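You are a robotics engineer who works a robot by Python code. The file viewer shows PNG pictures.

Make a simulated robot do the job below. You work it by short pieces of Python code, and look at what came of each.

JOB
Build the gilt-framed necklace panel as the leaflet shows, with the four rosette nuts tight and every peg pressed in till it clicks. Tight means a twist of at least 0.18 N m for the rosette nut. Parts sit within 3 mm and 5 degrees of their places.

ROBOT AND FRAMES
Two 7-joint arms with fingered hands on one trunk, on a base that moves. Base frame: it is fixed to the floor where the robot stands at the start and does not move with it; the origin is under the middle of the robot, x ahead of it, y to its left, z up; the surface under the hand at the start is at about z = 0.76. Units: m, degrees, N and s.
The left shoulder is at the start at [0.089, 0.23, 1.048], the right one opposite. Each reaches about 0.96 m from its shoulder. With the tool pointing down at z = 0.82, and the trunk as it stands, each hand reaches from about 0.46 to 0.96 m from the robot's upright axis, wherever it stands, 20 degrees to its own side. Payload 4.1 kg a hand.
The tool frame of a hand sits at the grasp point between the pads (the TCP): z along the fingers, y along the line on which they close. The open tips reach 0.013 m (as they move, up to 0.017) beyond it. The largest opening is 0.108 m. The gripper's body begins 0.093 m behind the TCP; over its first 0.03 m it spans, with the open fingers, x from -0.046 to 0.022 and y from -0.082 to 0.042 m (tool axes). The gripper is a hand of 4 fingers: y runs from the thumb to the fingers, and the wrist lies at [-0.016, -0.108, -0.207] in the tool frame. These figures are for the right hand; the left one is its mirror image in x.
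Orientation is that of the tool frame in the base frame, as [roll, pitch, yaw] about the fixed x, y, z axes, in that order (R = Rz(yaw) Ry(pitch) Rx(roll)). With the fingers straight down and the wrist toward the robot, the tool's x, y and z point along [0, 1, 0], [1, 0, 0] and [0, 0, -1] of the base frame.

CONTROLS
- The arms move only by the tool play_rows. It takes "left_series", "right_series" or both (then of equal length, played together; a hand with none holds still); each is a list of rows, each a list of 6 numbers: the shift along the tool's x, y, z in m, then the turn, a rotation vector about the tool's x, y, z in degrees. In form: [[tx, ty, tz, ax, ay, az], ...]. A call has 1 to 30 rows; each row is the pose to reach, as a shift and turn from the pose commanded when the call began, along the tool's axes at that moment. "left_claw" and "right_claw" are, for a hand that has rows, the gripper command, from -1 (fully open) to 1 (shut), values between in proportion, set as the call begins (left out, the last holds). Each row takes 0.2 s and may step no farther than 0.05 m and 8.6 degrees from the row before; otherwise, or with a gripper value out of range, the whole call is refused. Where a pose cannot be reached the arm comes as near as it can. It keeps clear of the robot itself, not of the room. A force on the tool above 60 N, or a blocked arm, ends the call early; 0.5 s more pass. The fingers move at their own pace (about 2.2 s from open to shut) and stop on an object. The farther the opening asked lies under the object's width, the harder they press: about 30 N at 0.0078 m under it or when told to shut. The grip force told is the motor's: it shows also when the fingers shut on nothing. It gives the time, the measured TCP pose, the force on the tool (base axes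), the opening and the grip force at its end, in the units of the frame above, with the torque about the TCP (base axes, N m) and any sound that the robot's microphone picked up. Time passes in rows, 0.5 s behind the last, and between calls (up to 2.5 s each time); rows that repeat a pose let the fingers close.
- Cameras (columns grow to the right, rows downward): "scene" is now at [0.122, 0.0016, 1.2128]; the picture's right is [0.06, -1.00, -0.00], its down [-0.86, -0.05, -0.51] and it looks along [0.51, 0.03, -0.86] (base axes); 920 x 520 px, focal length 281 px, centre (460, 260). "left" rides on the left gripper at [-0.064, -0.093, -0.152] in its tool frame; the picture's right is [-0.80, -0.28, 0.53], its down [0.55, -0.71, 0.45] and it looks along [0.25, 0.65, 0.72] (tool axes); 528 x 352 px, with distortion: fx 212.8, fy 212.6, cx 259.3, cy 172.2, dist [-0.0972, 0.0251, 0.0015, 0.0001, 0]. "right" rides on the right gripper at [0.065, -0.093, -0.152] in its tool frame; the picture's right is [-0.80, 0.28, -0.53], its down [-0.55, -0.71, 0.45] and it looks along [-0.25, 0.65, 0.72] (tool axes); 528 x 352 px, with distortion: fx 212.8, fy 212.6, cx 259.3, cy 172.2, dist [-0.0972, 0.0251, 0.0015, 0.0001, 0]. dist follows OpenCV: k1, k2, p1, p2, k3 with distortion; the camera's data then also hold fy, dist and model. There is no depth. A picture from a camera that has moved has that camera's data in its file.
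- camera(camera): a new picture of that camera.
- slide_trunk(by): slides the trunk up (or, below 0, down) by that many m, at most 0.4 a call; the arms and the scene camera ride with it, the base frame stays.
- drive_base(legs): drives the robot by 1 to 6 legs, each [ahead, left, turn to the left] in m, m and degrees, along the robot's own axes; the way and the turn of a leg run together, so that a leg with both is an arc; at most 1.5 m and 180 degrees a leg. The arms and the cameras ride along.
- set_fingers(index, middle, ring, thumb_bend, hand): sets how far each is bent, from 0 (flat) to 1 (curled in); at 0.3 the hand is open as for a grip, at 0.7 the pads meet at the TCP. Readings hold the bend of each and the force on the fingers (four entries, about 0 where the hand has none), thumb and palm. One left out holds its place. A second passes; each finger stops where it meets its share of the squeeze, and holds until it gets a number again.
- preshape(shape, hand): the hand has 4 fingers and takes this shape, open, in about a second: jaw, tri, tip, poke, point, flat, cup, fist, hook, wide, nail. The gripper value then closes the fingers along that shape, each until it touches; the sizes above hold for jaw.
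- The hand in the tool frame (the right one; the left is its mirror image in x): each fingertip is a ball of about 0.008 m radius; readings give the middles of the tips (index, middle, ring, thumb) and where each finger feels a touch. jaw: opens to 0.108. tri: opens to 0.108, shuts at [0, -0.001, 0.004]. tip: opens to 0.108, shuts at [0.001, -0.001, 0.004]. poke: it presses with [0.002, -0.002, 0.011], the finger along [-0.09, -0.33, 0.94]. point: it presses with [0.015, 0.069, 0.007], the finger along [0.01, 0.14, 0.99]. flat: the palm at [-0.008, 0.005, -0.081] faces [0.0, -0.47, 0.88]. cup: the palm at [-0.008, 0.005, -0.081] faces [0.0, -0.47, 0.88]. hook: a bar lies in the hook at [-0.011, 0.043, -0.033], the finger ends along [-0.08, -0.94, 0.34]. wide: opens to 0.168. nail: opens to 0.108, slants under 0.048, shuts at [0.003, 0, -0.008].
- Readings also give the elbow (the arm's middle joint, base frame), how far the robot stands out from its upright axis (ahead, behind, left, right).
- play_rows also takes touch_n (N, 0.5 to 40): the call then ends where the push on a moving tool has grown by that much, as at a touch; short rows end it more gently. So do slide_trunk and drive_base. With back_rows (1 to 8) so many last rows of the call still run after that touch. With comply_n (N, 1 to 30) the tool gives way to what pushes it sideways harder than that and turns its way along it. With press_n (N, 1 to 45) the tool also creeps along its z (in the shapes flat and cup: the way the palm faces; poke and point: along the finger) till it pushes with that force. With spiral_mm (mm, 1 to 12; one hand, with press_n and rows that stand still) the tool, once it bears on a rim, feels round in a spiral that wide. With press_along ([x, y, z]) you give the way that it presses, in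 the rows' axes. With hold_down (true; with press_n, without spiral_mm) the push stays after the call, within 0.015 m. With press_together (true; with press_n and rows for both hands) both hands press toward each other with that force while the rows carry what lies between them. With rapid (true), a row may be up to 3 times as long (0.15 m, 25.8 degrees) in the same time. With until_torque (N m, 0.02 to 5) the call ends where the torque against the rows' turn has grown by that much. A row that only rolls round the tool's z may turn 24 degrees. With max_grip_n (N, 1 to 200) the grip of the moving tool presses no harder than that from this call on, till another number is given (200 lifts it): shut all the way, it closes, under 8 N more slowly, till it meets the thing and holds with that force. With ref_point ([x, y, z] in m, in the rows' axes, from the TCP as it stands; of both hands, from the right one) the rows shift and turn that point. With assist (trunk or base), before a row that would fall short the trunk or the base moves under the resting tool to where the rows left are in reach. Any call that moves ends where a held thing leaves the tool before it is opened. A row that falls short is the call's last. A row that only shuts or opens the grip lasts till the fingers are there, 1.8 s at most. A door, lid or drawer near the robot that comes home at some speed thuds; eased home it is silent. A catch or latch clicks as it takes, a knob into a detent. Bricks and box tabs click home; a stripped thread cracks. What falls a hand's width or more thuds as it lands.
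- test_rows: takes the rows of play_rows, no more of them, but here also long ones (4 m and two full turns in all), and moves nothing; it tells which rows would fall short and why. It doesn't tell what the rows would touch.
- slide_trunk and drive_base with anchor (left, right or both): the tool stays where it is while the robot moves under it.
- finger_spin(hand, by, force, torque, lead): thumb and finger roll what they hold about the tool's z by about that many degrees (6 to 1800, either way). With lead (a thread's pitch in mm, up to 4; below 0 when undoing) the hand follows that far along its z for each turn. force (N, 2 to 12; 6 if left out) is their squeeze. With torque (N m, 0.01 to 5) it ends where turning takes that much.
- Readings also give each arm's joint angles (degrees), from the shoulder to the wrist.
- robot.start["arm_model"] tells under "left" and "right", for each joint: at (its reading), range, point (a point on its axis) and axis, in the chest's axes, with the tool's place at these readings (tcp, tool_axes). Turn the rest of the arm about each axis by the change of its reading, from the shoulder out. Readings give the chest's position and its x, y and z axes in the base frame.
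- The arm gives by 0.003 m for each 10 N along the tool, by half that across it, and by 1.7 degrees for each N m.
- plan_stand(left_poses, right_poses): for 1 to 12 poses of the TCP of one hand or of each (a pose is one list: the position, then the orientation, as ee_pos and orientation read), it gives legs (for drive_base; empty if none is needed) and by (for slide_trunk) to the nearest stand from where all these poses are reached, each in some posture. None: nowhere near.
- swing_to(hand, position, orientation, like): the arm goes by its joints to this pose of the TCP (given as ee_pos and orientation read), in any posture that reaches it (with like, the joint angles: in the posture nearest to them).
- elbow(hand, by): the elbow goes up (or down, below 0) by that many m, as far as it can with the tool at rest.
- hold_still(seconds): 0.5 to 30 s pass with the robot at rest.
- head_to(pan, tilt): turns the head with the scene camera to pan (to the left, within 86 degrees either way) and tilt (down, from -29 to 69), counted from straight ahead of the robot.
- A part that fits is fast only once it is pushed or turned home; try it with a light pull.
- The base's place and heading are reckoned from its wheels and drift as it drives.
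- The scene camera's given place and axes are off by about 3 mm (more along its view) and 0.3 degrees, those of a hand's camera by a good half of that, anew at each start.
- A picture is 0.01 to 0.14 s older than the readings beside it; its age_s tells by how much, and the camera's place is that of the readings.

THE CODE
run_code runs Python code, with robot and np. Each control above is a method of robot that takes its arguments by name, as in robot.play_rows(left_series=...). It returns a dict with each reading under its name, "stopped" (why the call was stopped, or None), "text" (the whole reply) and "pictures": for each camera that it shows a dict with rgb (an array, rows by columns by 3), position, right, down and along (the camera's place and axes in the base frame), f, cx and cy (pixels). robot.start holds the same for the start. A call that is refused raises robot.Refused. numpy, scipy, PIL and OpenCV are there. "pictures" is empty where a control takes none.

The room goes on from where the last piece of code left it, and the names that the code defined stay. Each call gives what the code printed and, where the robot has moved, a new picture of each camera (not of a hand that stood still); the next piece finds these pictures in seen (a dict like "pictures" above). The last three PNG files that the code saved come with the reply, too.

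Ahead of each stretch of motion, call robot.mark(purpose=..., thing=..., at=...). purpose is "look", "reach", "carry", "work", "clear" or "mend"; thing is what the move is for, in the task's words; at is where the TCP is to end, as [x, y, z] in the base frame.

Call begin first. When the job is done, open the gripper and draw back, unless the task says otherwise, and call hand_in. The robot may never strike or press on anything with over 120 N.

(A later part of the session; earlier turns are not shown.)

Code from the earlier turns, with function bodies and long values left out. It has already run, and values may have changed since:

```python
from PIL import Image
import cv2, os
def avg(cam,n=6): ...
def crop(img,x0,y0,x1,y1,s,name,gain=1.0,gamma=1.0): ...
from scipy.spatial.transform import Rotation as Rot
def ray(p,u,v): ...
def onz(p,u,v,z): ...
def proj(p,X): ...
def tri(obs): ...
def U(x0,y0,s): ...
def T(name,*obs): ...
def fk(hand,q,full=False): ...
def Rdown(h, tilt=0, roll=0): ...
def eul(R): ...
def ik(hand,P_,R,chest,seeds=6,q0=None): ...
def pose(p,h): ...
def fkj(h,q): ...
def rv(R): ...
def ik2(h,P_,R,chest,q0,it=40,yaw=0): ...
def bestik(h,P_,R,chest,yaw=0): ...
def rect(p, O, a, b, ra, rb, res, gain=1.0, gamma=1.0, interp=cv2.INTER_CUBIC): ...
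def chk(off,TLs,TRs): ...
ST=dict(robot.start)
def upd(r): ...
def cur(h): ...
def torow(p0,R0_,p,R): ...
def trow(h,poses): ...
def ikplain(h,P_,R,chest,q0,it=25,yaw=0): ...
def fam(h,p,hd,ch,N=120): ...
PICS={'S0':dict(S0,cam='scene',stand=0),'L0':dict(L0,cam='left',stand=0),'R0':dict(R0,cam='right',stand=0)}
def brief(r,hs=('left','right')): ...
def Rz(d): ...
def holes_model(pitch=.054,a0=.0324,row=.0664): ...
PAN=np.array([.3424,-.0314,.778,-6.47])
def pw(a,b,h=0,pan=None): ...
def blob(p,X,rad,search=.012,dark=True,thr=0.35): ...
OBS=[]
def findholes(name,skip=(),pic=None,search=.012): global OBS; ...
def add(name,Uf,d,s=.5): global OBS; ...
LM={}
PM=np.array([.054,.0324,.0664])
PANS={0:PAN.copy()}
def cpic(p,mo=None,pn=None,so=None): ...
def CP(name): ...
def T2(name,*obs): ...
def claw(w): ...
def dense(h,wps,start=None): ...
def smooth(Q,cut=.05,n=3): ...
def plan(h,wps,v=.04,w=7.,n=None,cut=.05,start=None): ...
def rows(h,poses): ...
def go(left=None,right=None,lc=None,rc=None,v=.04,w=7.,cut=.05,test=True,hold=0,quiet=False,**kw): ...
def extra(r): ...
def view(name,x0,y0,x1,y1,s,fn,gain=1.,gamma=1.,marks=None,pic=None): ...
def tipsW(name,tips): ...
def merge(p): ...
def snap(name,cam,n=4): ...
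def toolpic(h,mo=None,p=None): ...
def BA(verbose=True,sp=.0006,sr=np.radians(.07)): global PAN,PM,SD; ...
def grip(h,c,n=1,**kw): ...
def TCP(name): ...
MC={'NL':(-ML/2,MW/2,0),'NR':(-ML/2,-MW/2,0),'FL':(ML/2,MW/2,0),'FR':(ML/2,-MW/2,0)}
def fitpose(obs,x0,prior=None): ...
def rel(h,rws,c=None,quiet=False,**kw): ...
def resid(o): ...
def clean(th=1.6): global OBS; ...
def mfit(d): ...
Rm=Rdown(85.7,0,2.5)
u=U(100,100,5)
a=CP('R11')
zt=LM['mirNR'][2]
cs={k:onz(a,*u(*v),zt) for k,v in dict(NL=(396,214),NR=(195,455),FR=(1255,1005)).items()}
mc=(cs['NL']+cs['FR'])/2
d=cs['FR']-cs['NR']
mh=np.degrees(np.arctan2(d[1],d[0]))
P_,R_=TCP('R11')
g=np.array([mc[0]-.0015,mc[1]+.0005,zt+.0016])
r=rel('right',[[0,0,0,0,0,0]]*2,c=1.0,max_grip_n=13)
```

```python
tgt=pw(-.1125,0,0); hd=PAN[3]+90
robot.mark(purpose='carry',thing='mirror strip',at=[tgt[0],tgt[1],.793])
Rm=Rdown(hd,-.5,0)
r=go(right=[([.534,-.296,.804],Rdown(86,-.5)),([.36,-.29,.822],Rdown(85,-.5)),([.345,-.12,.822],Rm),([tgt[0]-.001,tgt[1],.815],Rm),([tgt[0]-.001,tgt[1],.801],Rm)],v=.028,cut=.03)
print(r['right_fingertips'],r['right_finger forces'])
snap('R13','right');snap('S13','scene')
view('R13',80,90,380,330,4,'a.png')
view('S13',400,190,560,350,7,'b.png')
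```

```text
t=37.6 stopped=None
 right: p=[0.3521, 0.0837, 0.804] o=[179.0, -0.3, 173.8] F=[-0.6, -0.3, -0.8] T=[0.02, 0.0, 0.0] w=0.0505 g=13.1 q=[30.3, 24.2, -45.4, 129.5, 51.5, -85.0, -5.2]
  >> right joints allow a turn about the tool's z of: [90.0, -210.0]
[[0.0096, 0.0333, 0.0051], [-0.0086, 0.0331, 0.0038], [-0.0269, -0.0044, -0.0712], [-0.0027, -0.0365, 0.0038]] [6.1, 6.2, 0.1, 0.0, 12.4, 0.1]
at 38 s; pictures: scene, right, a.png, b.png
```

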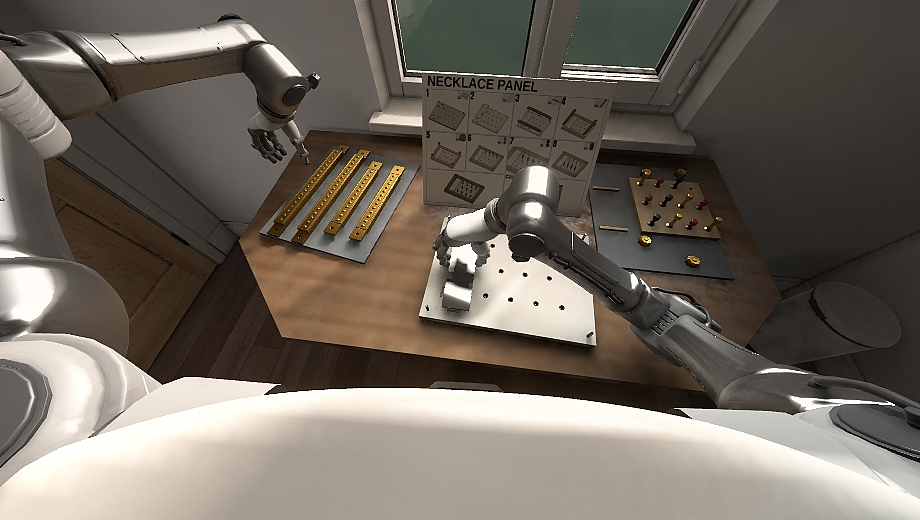

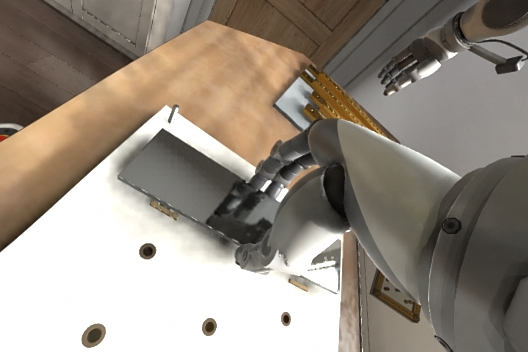

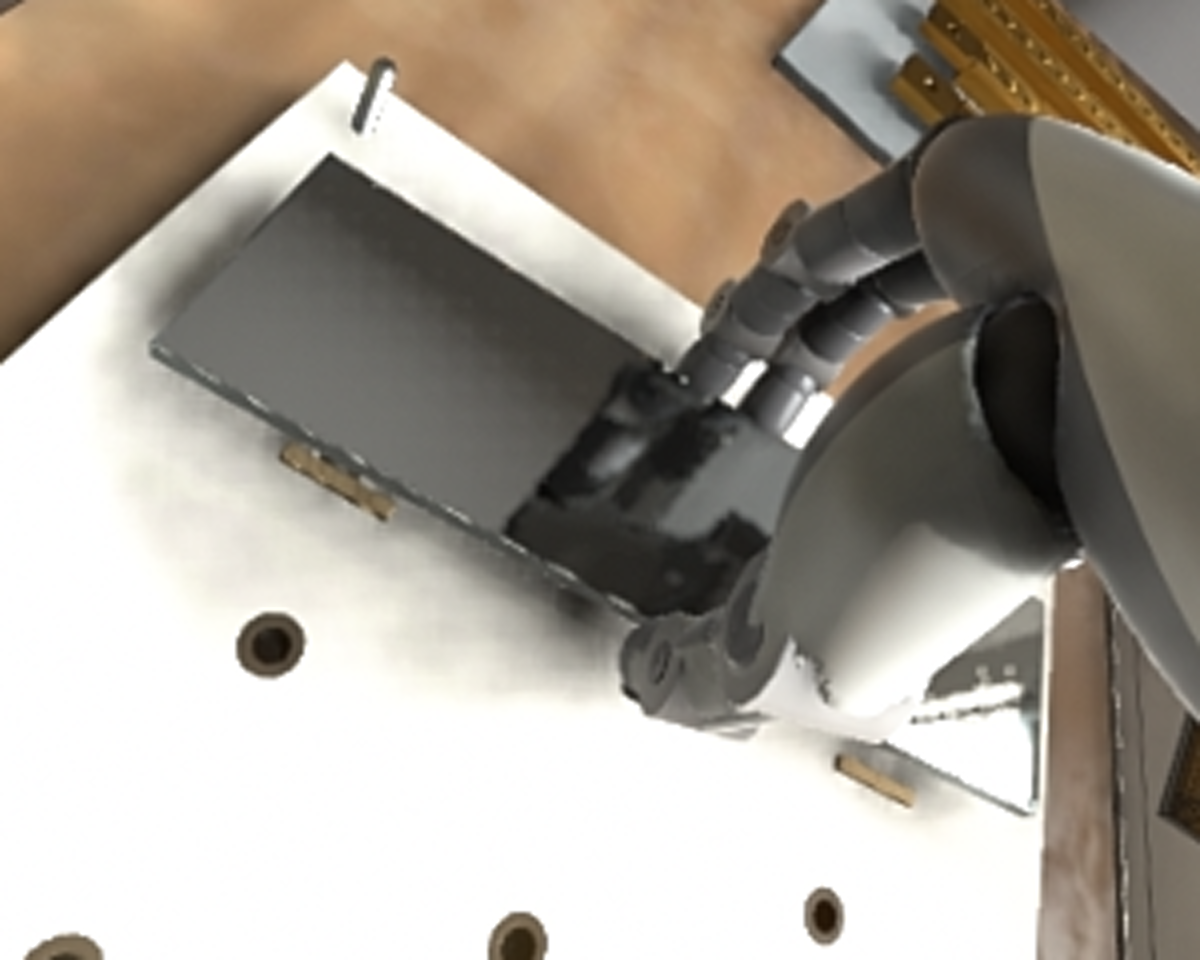

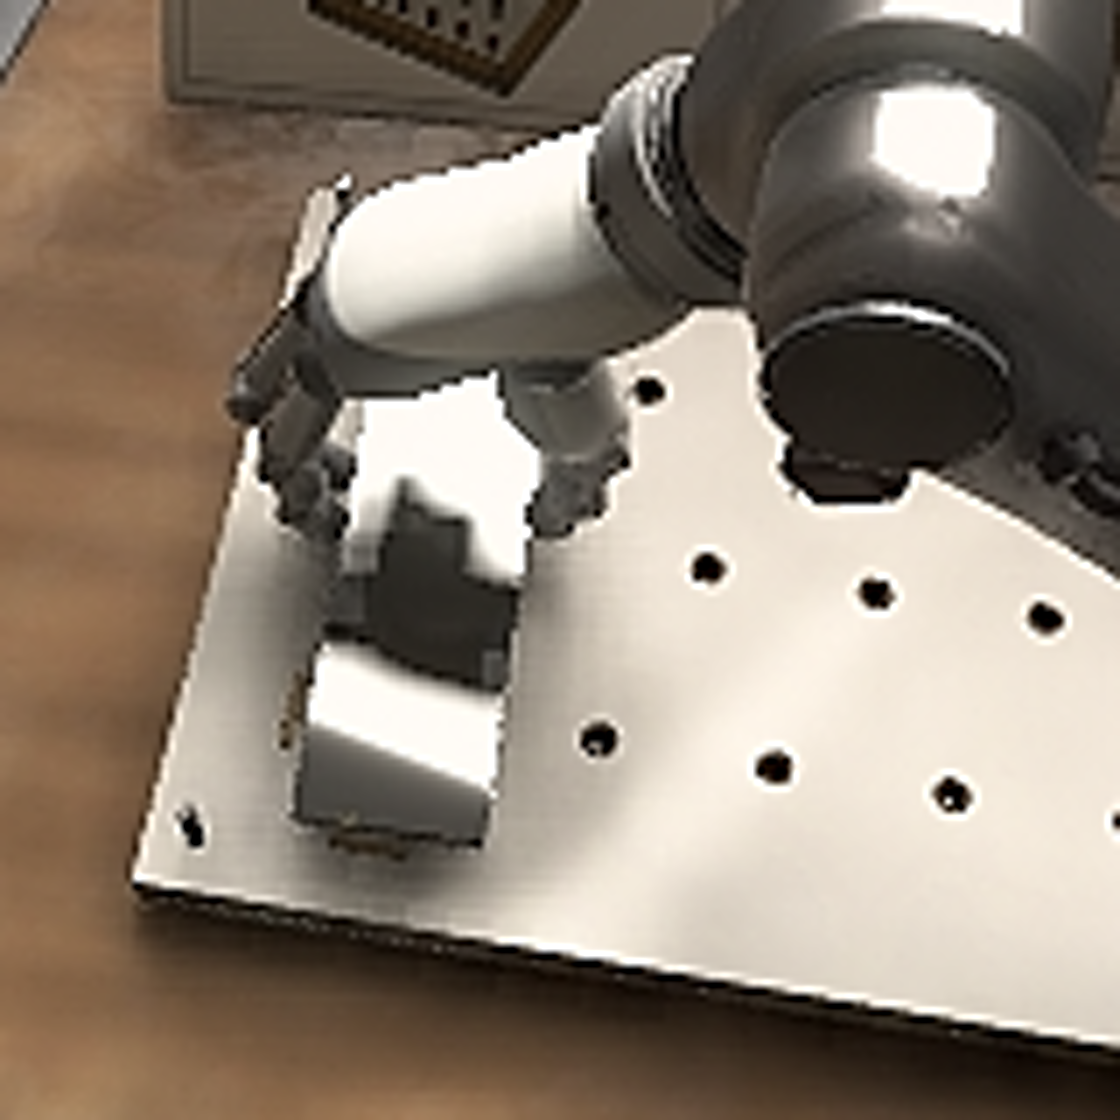

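```python
def blob(p,X,rad,search=.006):
    uv=proj(p,X); H,Wd=p['rgb'].shape[:2]
    if (X-p['position'])@p['along']<0.03: return None
    ring=proj(p,X+rad*np.array([[np.cos(t),np.sin(t),0] for t in np.linspace(0,2*np.pi,24,endpoint=False)]))
    area=cv2.contourArea(ring.astype(np.float32)); rp=np.abs(ring-uv).max(); sp=search*p['f']/np.linalg.norm(X-p['position'])
    w=int(rp*1.6+sp+3); u0,v0=int(round(uv[0])),int(round(uv[1]))
    if not(rp+2<uv[0]<Wd-rp-2 and rp+2<uv[1]<H-rp-2): return None
    x0,y0=max(0,u0-w),max(0,v0-w)
    g=p['rgb'][y0:v0+w+1,x0:u0+w+1].astype(float).mean(2)
    bg=np.percentile(g,60); m=(g<bg*0.72).astype(np.uint8)
    n,lab,stt,cen=cv2.connectedComponentsWithStats(m); best=None
    for i in range(1,n):
        d=np.linalg.norm(cen[i]+[x0,y0]-uv); a=stt[i,4]; x,y,ww,hh=stt[i,:4]
        if x==0 or y==0 or x+ww==g.shape[1] or y+hh==g.shape[0]: continue
        if d<sp+1 and .6*area<a<1.5*area+4 and(best is None or d<best[0]): best=(d,i)
    if best is None: return None
    mk=(lab==best[1]).astype(np.uint8); cs,_=cv2.findContours(mk,0,1); cv2.drawContours(mk,cs,-1,1,-1)
    core=cv2.erode(mk,np.ones((3,3),np.uint8)); mk=cv2.dilate(mk,np.ones((3,3),np.uint8))
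    wgt=np.maximum(np.clip((bg*.92-g)/(bg*.38),0,1)*mk,core)
    yy,xx=np.mgrid[:g.shape[0],:g.shape[1]]
    c=np.array([(wgt*xx).sum()/wgt.sum()+x0,(wgt*yy).sum()/wgt.sum()+y0])
    return c-(ring.mean(0)-uv)*0
def findholes(name,skip=(),search=.006,quiet=False):
    global OBS
    OBS=[o for o in OBS if not(o[0]==name and o[1] in holes_model())]
    p=CP(name); n=[]
    for k,ab in holes_model(*PM).items():
        if k in skip: continue
        uv=blob(p,pw(*ab,pan=PANS.get(p['epoch'],PAN)),.006,search)
        if uv is not None: OBS.append((name,k,uv[0],uv[1],.2)); n.append(k)
    if not quiet: print(name,n)
findholes('R13');findholes('S13')
add('R13',U(80,90,4),dict(cNL=(347,61)),.4)
BA(); clean()
def pplane(name,h,ra,rb,res,gain=1.,gamma=1.):
    p=CP(name); pan=PANS[p['epoch']]; R=Rz(pan[3])
    return rect(p,pw(0,0,h,pan),R@[0,-1,0],R@[1,0,0],ra,rb,res,gain,gamma)
def grid(im,ra,rb,res,As,Bs):
    im=im.copy()
    for a in As: im[::4,int(round((a-ra[0])/res))]=(255,0,0)
    for b in Bs: im[int(round((rb[1]-b)/res)),::4]=(255,0,0)
    return im
ra,rb,res=(-.185,-.06),(-.14,.14),.0003
ims=[grid(pplane(n,.002,ra,rb,res),ra,rb,res,[-.165,-.144,-.081,-.1125],[-.12,-.113,.113,.12]) for n in['S0','L0','R13']]
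Image.fromarray(np.hstack(ims)).save('a.png')
```

```text
R13 ['h1', 'n1', 'n2', 'm1']
S13 ['h1', 'n1', 'n2', 'n3', 'n4', 'm1', 'm2', 'm3']
rms 0.48 PAN [ 0.3425 -0.0266  0.7806 -6.6799] [0.0004 0.0009 0.0008 0.0594] PM [54.0512 32.6069 66.0158]
scene [-2.7 -0.7 -1.7] [ 0.06 -0.27  0.26] [-0.25 -0.25] sd [1.  1.1 0.9]
left [-1.  -1.1 -0.2] [ 0.04  0.03 -0.13] [-0.34 -0.42] sd [0.6 0.6 1. ]
right [-0.7 -0.4 -3.4] [-0.02  0.12 -0.  ] [-0.31 -0.57] sd [0.5 0.5 0.8]
at 38 s; pictures: a.png
```

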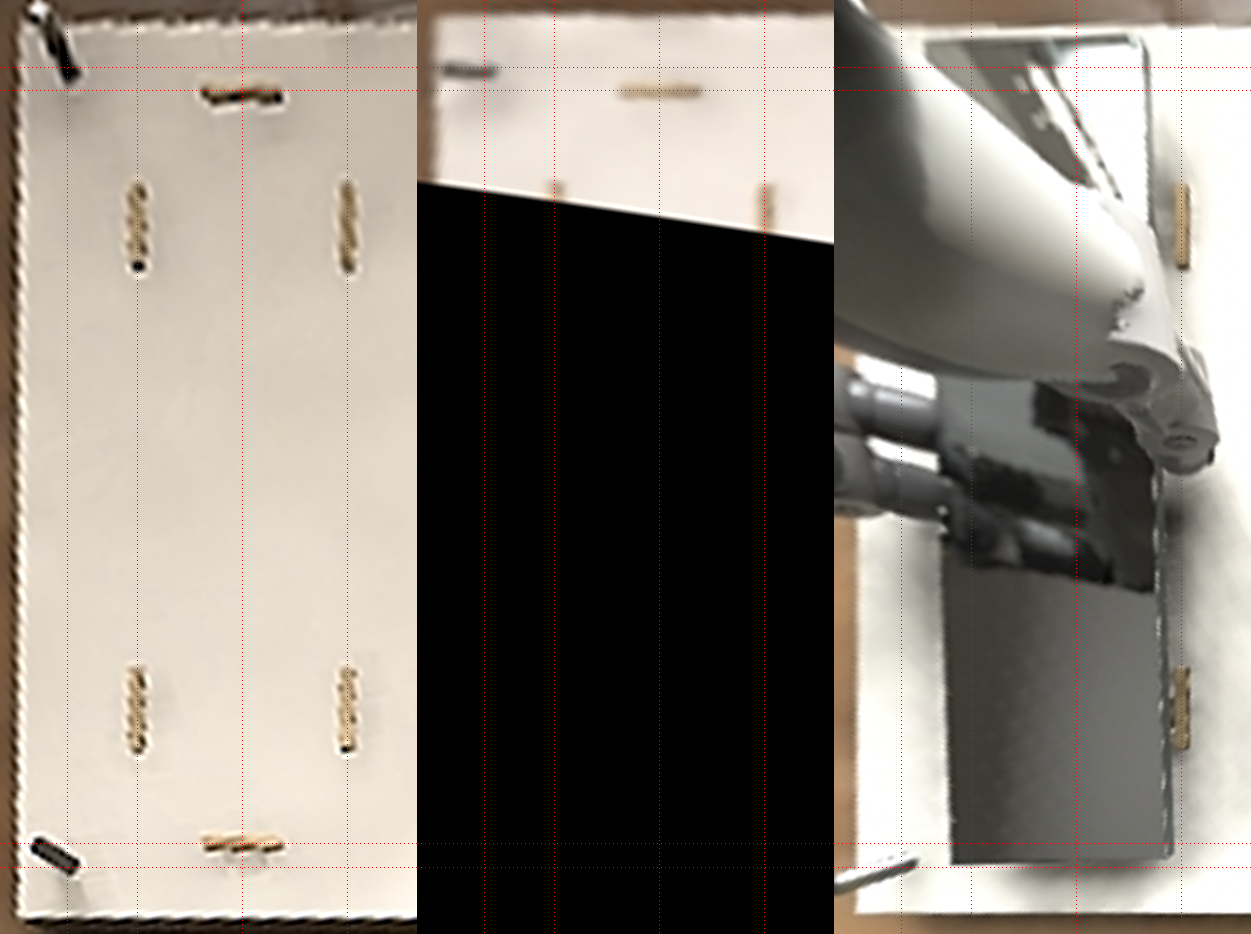

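```python
a=view('R13',108,160,148,200,14,None,1.2); b=view('R13',143,112,183,152,14,None,1.2); c=view('R13',315,262,355,302,14,None); d=view('R13',320,220,360,260,14,None)
Image.fromarray(np.vstack([np.hstack([a,b]),np.hstack([c,d])])).save('a.png')
view('S13',432,275,482,320,20,'b.png')
```

```text
at 38 s; pictures: a.png, b.png
```

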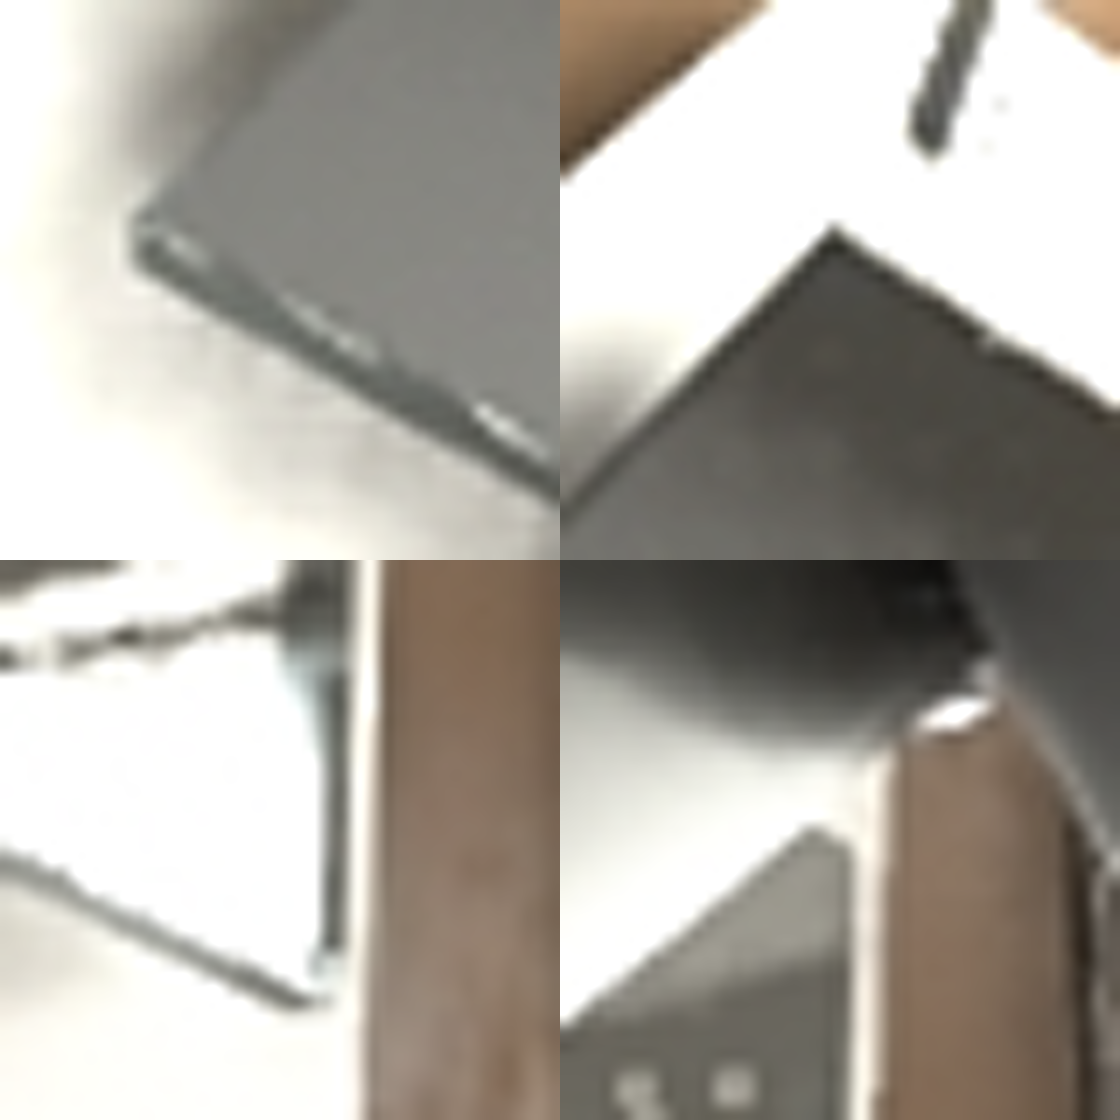

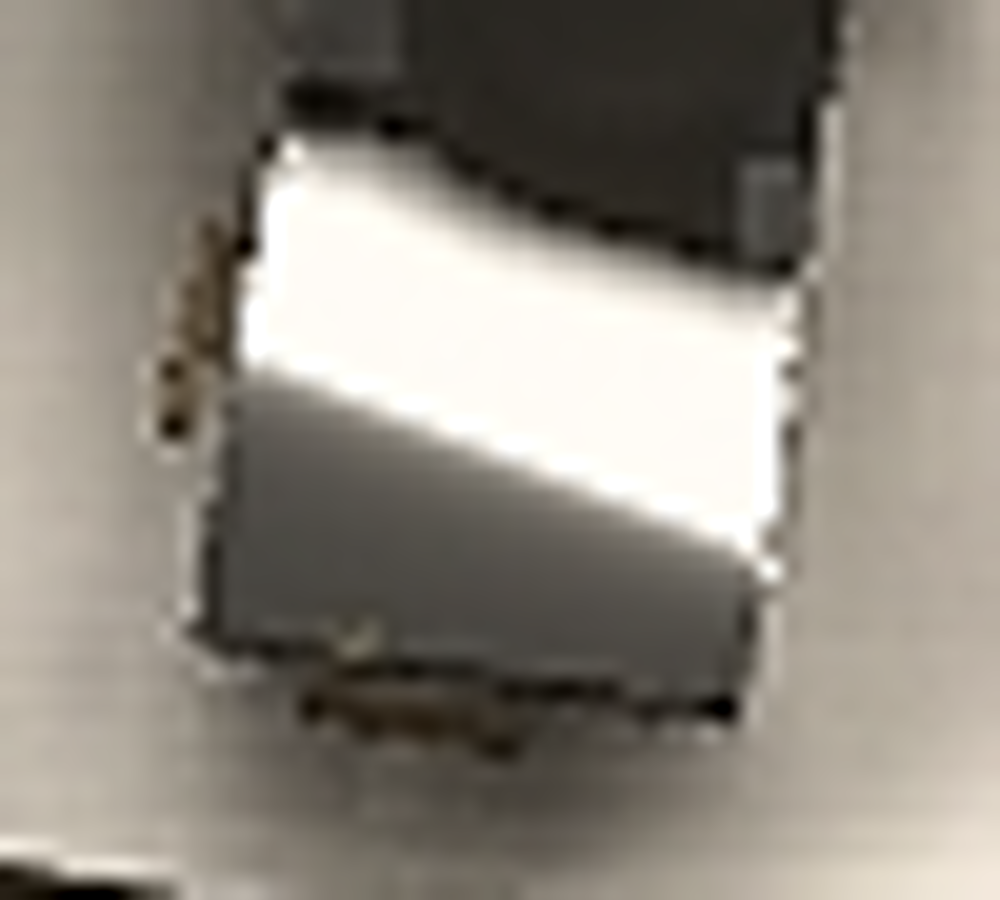

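```python
a=CP('R13'); b=CP('S13'); us=U(432,275,20); TH=.0045
def lo(k): return np.array(MC[k])-[0,0,TH]
ob=[(a,MC['NR'],U(108,160,14)(130,219),.3),(a,lo('NR'),U(108,160,14)(128,262),.3),(a,MC['NL'],U(143,112,14)(273,220),.25),(a,MC['FR'],U(315,262,14)(343,446),.35),(a,MC['FL'],U(320,220,14)(298,286),.5),(b,lo('NL'),us(188,653),.35),(b,lo('NR'),us(741,726),.35)]
x,sd,e=fitpose(ob,np.r_[pw(-.1125,0,.022),0,0,-6.]); print(x,sd,e.round(1))
def ploc(X):
    v=Rz(PAN[3]).T@(np.array(X)-PAN[:3]); return np.array([-v[1],v[0],v[2]])
MR=Rot.from_euler('xyz',x[3:],degrees=True).as_matrix()
for k in MC: print(k,ploc(x[:3]+MR@MC[k])*1000)
P_,R_=TCP('R13'); print('in tool',R_.T@(x[:3]-P_),'tcp',P_,ploc(x[:3])*1000,x[5]-PAN[3])
MXh=x
```

```text
[ 0.3519  0.0826  0.8019  1.4482 -0.44   -5.0736] [0.0002 0.0002 0.0003 0.4815 0.2259 0.1231] [ 0.7  0.2  0.9 -1.  -2.   0.2 -0.6 -0.1  1.2  0.8  0.7 -1.3 -0.  -0.4]
NL [-134.8822 -114.2848   21.1285]
NR [ -77.9231 -112.6765   19.6881]
FL [-141.0572  105.9221   22.8205]
FR [-84.0981 107.5304  21.38  ]
in tool [-0.0008 -0.0009  0.002 ] tcp [0.3512 0.0835 0.8038] [-109.4902   -3.3772   21.2543] 1.6062737852419788
at 38 s; pictures: none, as the robot has not moved
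```

```python
def settrue(name):
    h=PICS[name]['cam']; P_,R_=TCP(name); ST[h+'_ee_pos']=P_.tolist(); ST[h+'_orientation']=eul(R_); return P_,R_
def carry_to(name,Xo,Ro,Xt,Rt):
    # tool pose that takes the held thing from pose (Xo,Ro) to (Xt,Rt)
    P_,R_=settrue(name); D=Rt@Ro.T; return Xt+D@(P_-Xo),D@R_
Rt=Rot.from_euler('xyz',[.8,0,PAN[3]],degrees=True).as_matrix()
p,R=carry_to('R13',MXh[:3],MR,pw(-.1125,0,.0135),Rt); print(p,eul(R))
r=go(right=[(p,R)],v=.005,w=1)
print(r['right_fingertips'],r['right_finger forces'])
snap('R14','right');snap('S14','scene');findholes('R14');findholes('S14')
def mirviews(n,s):
    a=view(n,108,160,148,200,14,None,1.2); b=view(n,143,112,183,152,14,None,1.2); c=view(n,315,262,355,302,14,None); d=view(n,320,220,360,260,14,None)
    Image.fromarray(np.vstack([np.hstack([a,b]),np.hstack([c,d])])).save('a.png')
    view(s,432,275,482,320,20,'b.png')
mirviews('R14','S14'); view('R14',80,90,380,330,4,'c.png')
```

```text
[0.3549 0.0862 0.7961] [179.71307468978577, -0.6830726621671017, 172.20949852072133]
t=39.1 stopped=None
 right: p=[0.3559, 0.0859, 0.7953] o=[179.8, -0.5, 172.2] F=[-1.4, -0.5, -1.2] T=[-0.01, 0.04, 0.02] w=0.0505 g=12.6 q=[30.2, 23.5, -46.2, 128.2, 49.7, -84.9, -4.2]
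  >> right joints allow a turn about the tool's z of: [90.0, -210.0]
[[0.0096, 0.0333, 0.0051], [-0.0086, 0.0331, 0.0038], [-0.0269, -0.0044, -0.0712], [-0.0027, -0.0365, 0.0038]] [6.0, 6.3, 0.0, 0.0, 12.4, 0.0]
R14 ['h1', 'n1', 'm1']
S14 ['h1', 'n1', 'n2', 'n3', 'n4', 'm1', 'm2', 'm3']
at 39 s; pictures: scene, right, a.png, b.png, c.png
```

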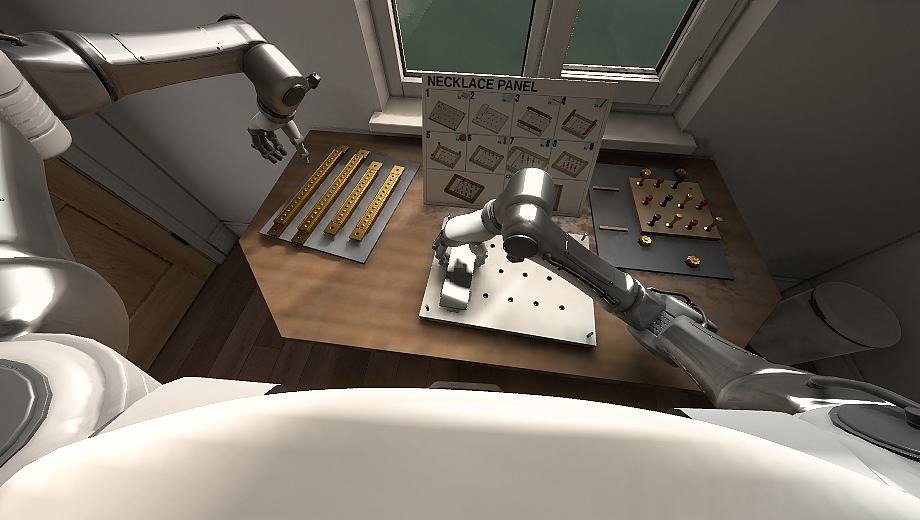

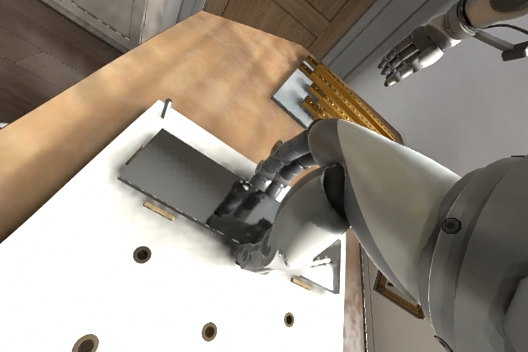

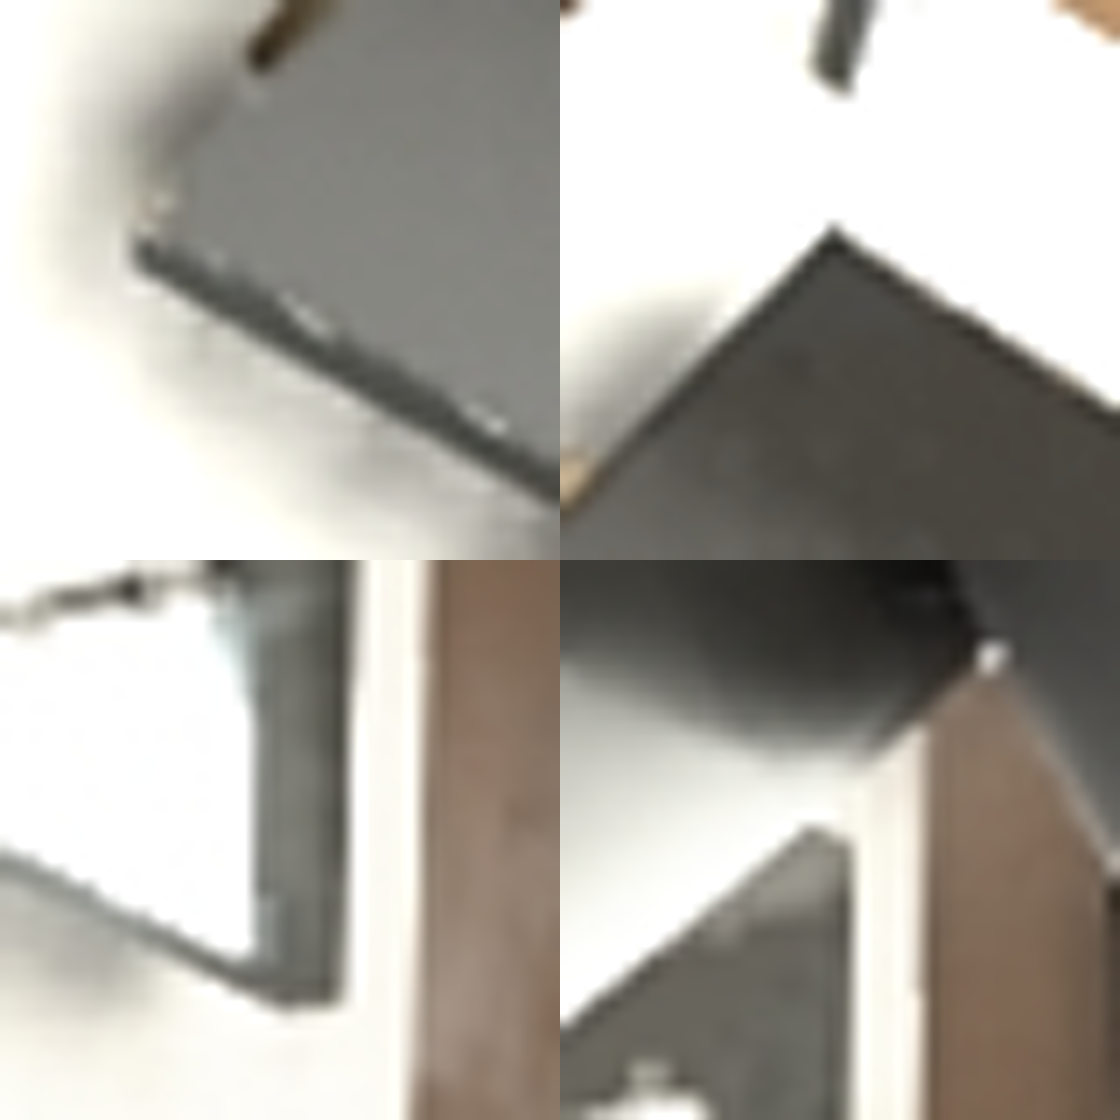

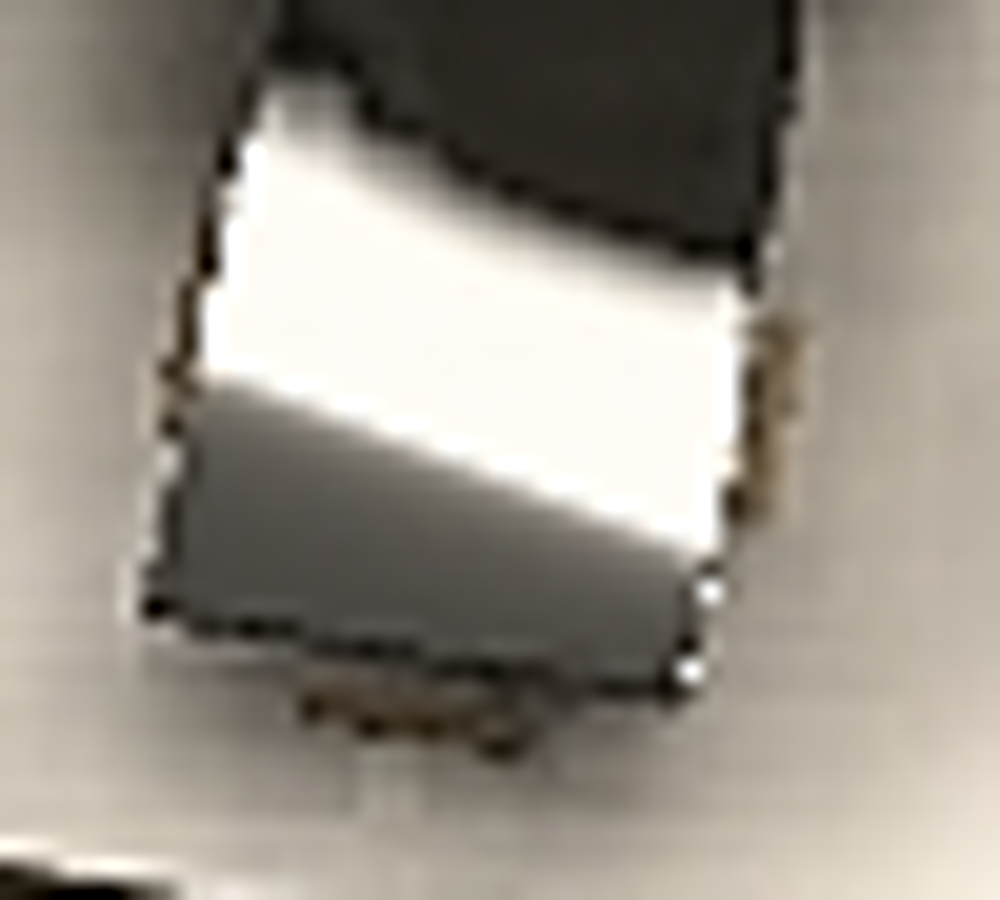

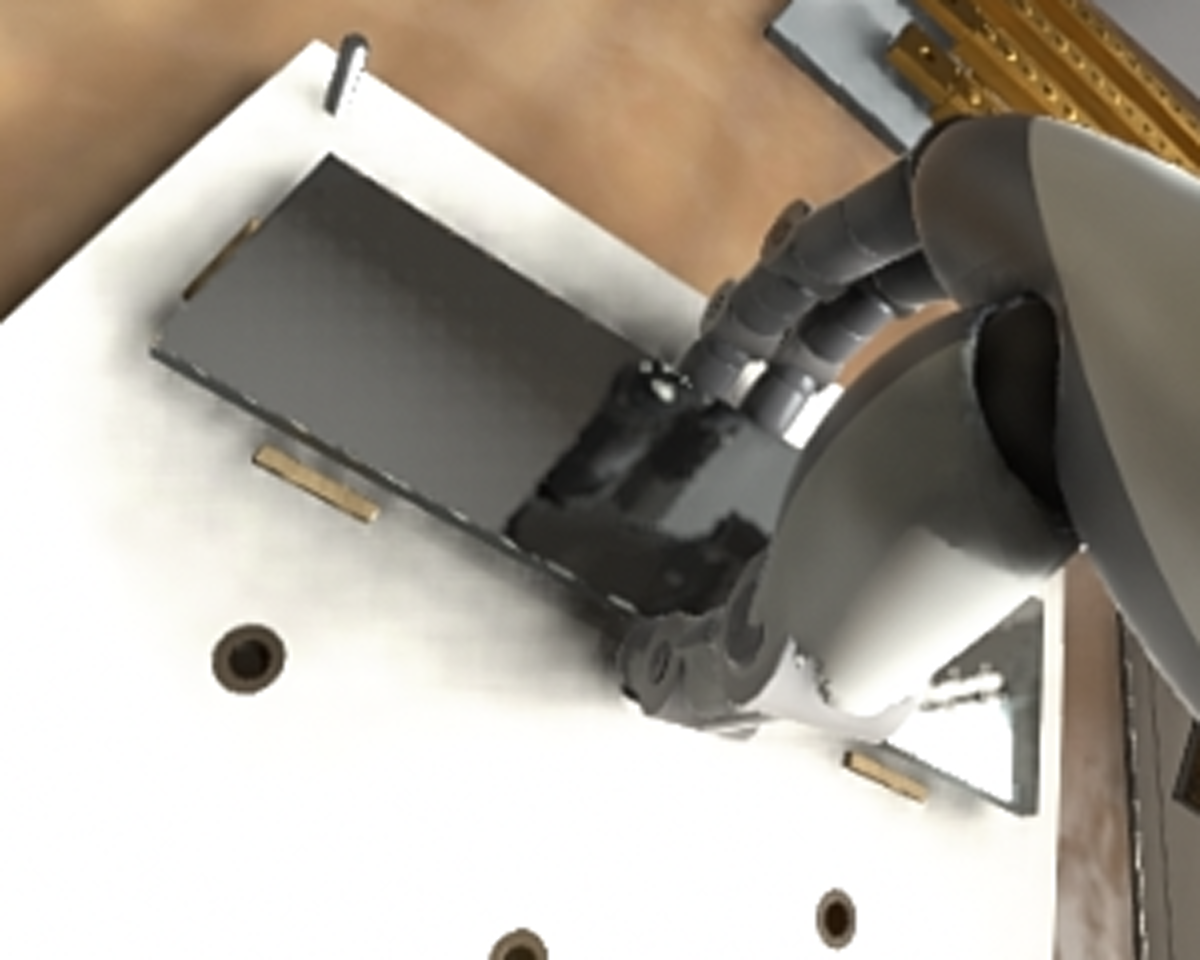

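```python
add('R14',U(80,90,4),dict(cNL=(317,38)),.4); BA(False); clean()
a=CP('R14'); b=CP('S14')
ob=[(a,MC['NR'],U(108,160,14)(130,219),.3),(a,lo('NR'),U(108,160,14)(128,262),.3),(a,MC['NL'],U(143,112,14)(273,220),.25),(a,MC['FR'],U(315,262,14)(343,446),.35),(a,MC['FL'],U(320,220,14)(298,286),.5),(b,lo('NL'),us(134,622),.35),(b,lo('NR'),us(688,706),.35)]
x,sd,e=fitpose(ob,np.r_[pw(-.1125,0,.013),0,0,-6.]); print(x,sd,e.round(1))
MR=Rot.from_euler('xyz',x[3:],degrees=True).as_matrix()
for k in MC: print(k,ploc(x[:3]+MR@MC[k])*1000)
print(ploc(x[:3])*1000,x[5]-PAN[3]); MXh=x
print('stop corners',[ploc(onz(a,*U(80,90,4)(*v),PAN[2]+.003)).round(4) for v in[(268,446),(381,510),(254,460),(371,521),(850,752),(927,790)]])
```

```text
[ 0.3565  0.0851  0.7943  0.6404 -0.1261 -6.7436] [0.0002 0.0002 0.0003 0.4837 0.2312 0.1227] [ 0.8  0.2  0.9 -1.  -1.8  0.  -0.5 -0.1  1.   0.9  2.  -0.7 -0.4  0.2]
NL [-141.2142 -109.3592   13.6937]
NR [ -84.2178 -109.4109   13.0566]
FL [-141.0088  110.9402   14.1787]
FR [-84.0123 110.8884  13.5416]
[-112.6133    0.7646   13.6177] -0.05344041911740138
stop corners [array([-0.0822, -0.0835,  0.003 ]), array([-0.0818, -0.0593,  0.003 ]), array([-0.0785, -0.0841,  0.003 ]), array([-0.079 , -0.0598,  0.003 ]), array([-0.0818,  0.0597,  0.003 ]), array([-0.0817,  0.0843,  0.003 ])]
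at 39 s; pictures: none, as the robot has not moved
```

```python
r=rel('right',[[.0007,0,z,0,0,0] for z in(.001,.002,.003,.004,.005)],touch_n=2.5)
robot.mark(purpose='clear',thing='mirror strip',at=[.355,.086,.80])
r=rel('right',[[0,0,0,0,0,0]]*2,c=claw(.066))
snap('R15','right');snap('S15','scene');findholes('R15');findholes('S15')
view('R15',80,90,380,330,4,'a.png'); view('S15',400,190,560,350,7,'b.png')
```

```text
t=40.7 stopped=stopped in row 5 (right hand): the force on the tool changed by as much as was asked; the commanded pose now lies on the row's line, as far along as the tool got
 right: p=[0.3555, 0.0858, 0.7932] o=[179.7, -0.5, 172.2] F=[0.4, 0.0, -0.4] T=[0.02, 0.01, 0.01] w=0.0516 g=13.2 q=[29.9, 23.6, -46.5, 128.2, 49.3, -84.5, -4.3]
  >> right joints allow a turn about the tool's z of: [90.0, -210.0]
  >> stopped in row 5 (right hand): the force on the tool changed by as much as was asked; the commanded pose now lies on the row's line, as far along as the tool got
  tips [[0.0091, 0.0325, 0.0038], [-0.0086, 0.0331, 0.0038], [-0.0269, -0.0044, -0.0712], [-0.0027, -0.0365, 0.0038]] [6.7, 7.1, 0.0, 0.0, 12.7, 0.1]
t=42.1 stopped=None
 right: p=[0.3554, 0.0858, 0.7933] o=[179.8, -0.5, 172.2] F=[-0.4, 0.3, 0.6] T=[0.0, 0.02, -0.01] w=0.0659 g=0.0 q=[29.9, 23.5, -46.5, 128.1, 49.3, -84.6, -4.3]
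  >> right joints allow a turn about the tool's z of: [90.0, -210.0]
  tips [[0.0103, 0.0399, 0.0035], [-0.01, 0.0425, 0.0036], [-0.0274, -0.0074, -0.0606], [-0.0043, -0.0413, 0.003]] [0.0, 0.1, 0.0, 0.0, 0.0, 0.0]
R15 ['h1', 'n1', 'm1']
S15 ['h1', 'n1', 'n2', 'n3', 'n4', 'm1', 'm2', 'm3']
at 42 s; pictures: scene, right, a.png, b.png
```

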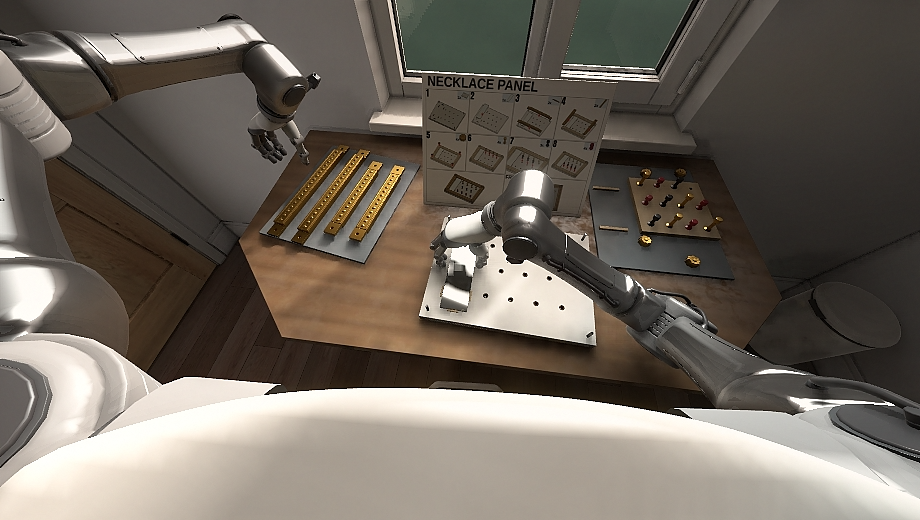

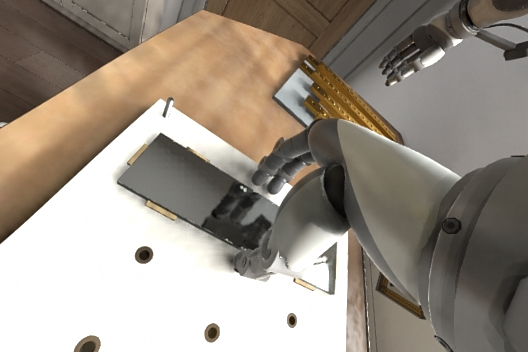

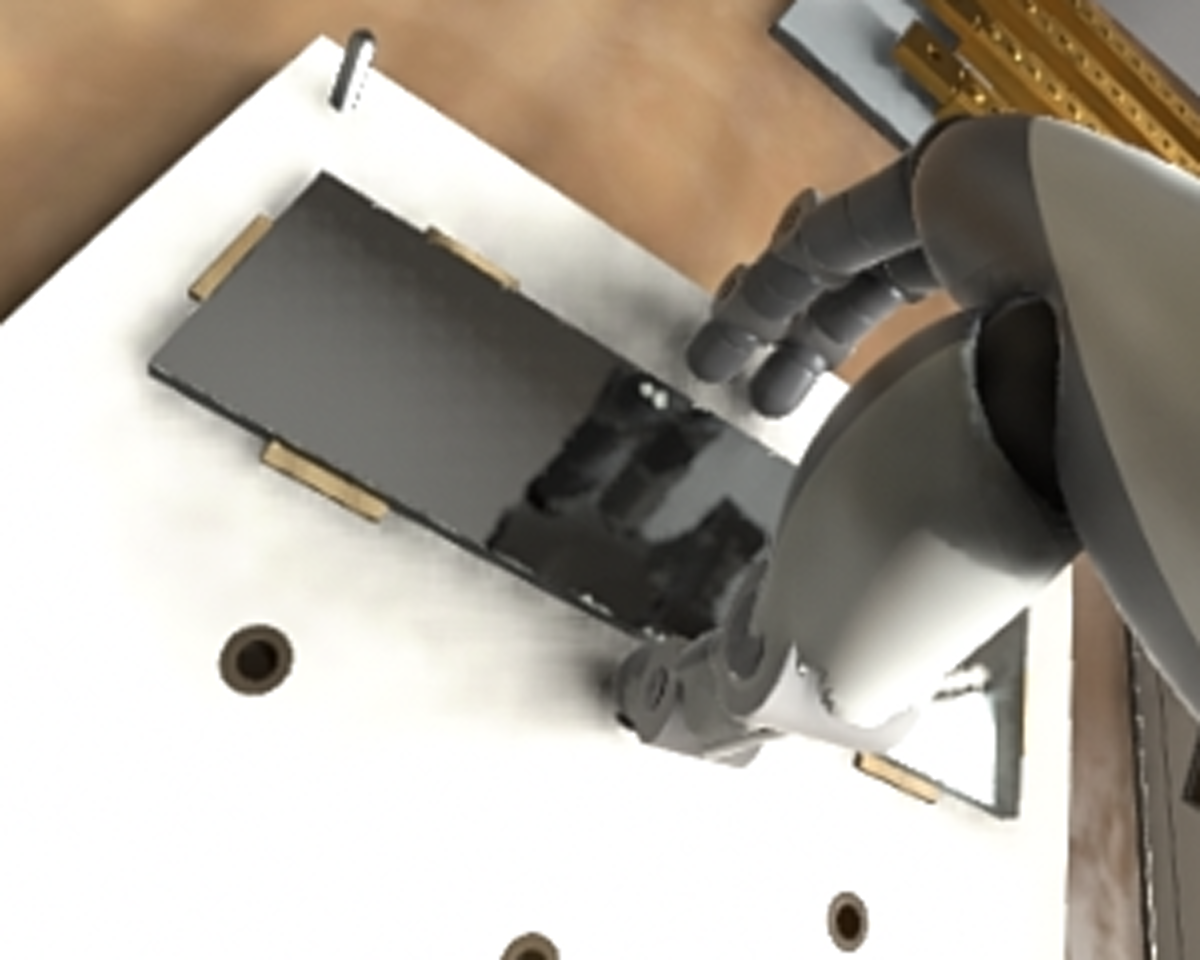

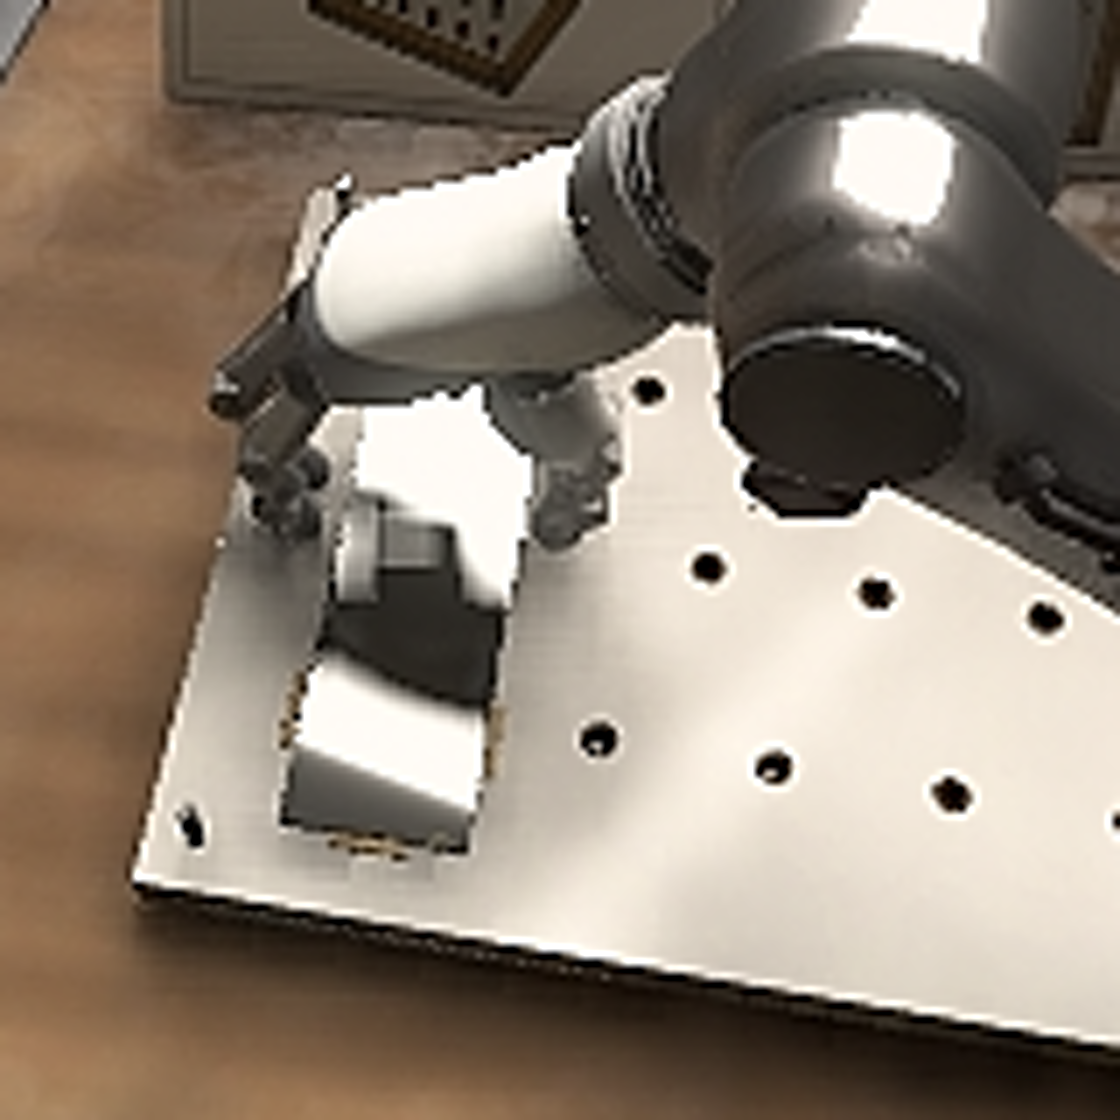

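```python
add('R15',U(80,90,4),dict(cNL=(323,34)),.4); BA(False); clean()
a=CP('R15'); u=U(80,90,4)
for k,v in dict(NL=(322,170),NR=(150,361),FR=(1018,815)).items(): print(k,ploc(onz(a,*u(*v),PAN[2]+.0045))*1000)
print('stud NL base/top', ploc(onz(a,*u(346,107),PAN[2]))*1000)
# stud height: project candidates
def circ(c,r,n=24): return np.array([c+r*np.array([np.cos(t),np.sin(t),0]) for t in np.linspace(0,2*np.pi,n+1)])
mk={str(h):circ(pw(-.165,-.12,h),.003) for h in(0,.016,.024)}
A=view('R15',150,88,190,128,15,None,1.,marks=mk)
mk={str(h):circ(pw(.165,.12,h),.003) for h in(0,.016,.024)}
B=view('R11',198,78,238,118,15,None,1.,marks=mk)
Image.fromarray(np.hstack([A,B])).save('a.png')
for k in['L1n','L1f','L2n','L2f','S1n','S1f','S2n','S2f']: print(k,LM[k])
l=CP('L3'); L1c=(LM['L1n']+LM['L1f'])/2; d=(LM['L1f']-LM['L1n']); d/=np.linalg.norm(d); n_=np.cross([0,0,1],d)
im=rect(l,LM['L2f'],d,n_,(-.08,.03),(-.03,.1),.00013); Image.fromarray(im).save('b.png')
```

```text
NL [-140.9177 -110.3036    4.5   ]
NR [ -83.7084 -109.9579    4.5   ]
FR [-84.4613 110.259    4.5   ]
stud NL base/top [-164.2143 -117.5562    0.    ]
L1n [0.4374 0.5618 0.7757]
L1f [0.7562 0.4775 0.7757]
L2n [0.4183 0.4927 0.7757]
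L2f [0.7372 0.4081 0.7757]
S1n [0.4454 0.4167 0.7829]
S1f [0.6771 0.3548 0.7829]
S2n [0.4304 0.3482 0.7829]
S2f [0.6626 0.2875 0.7829]
at 42 s; pictures: a.png, b.png
```

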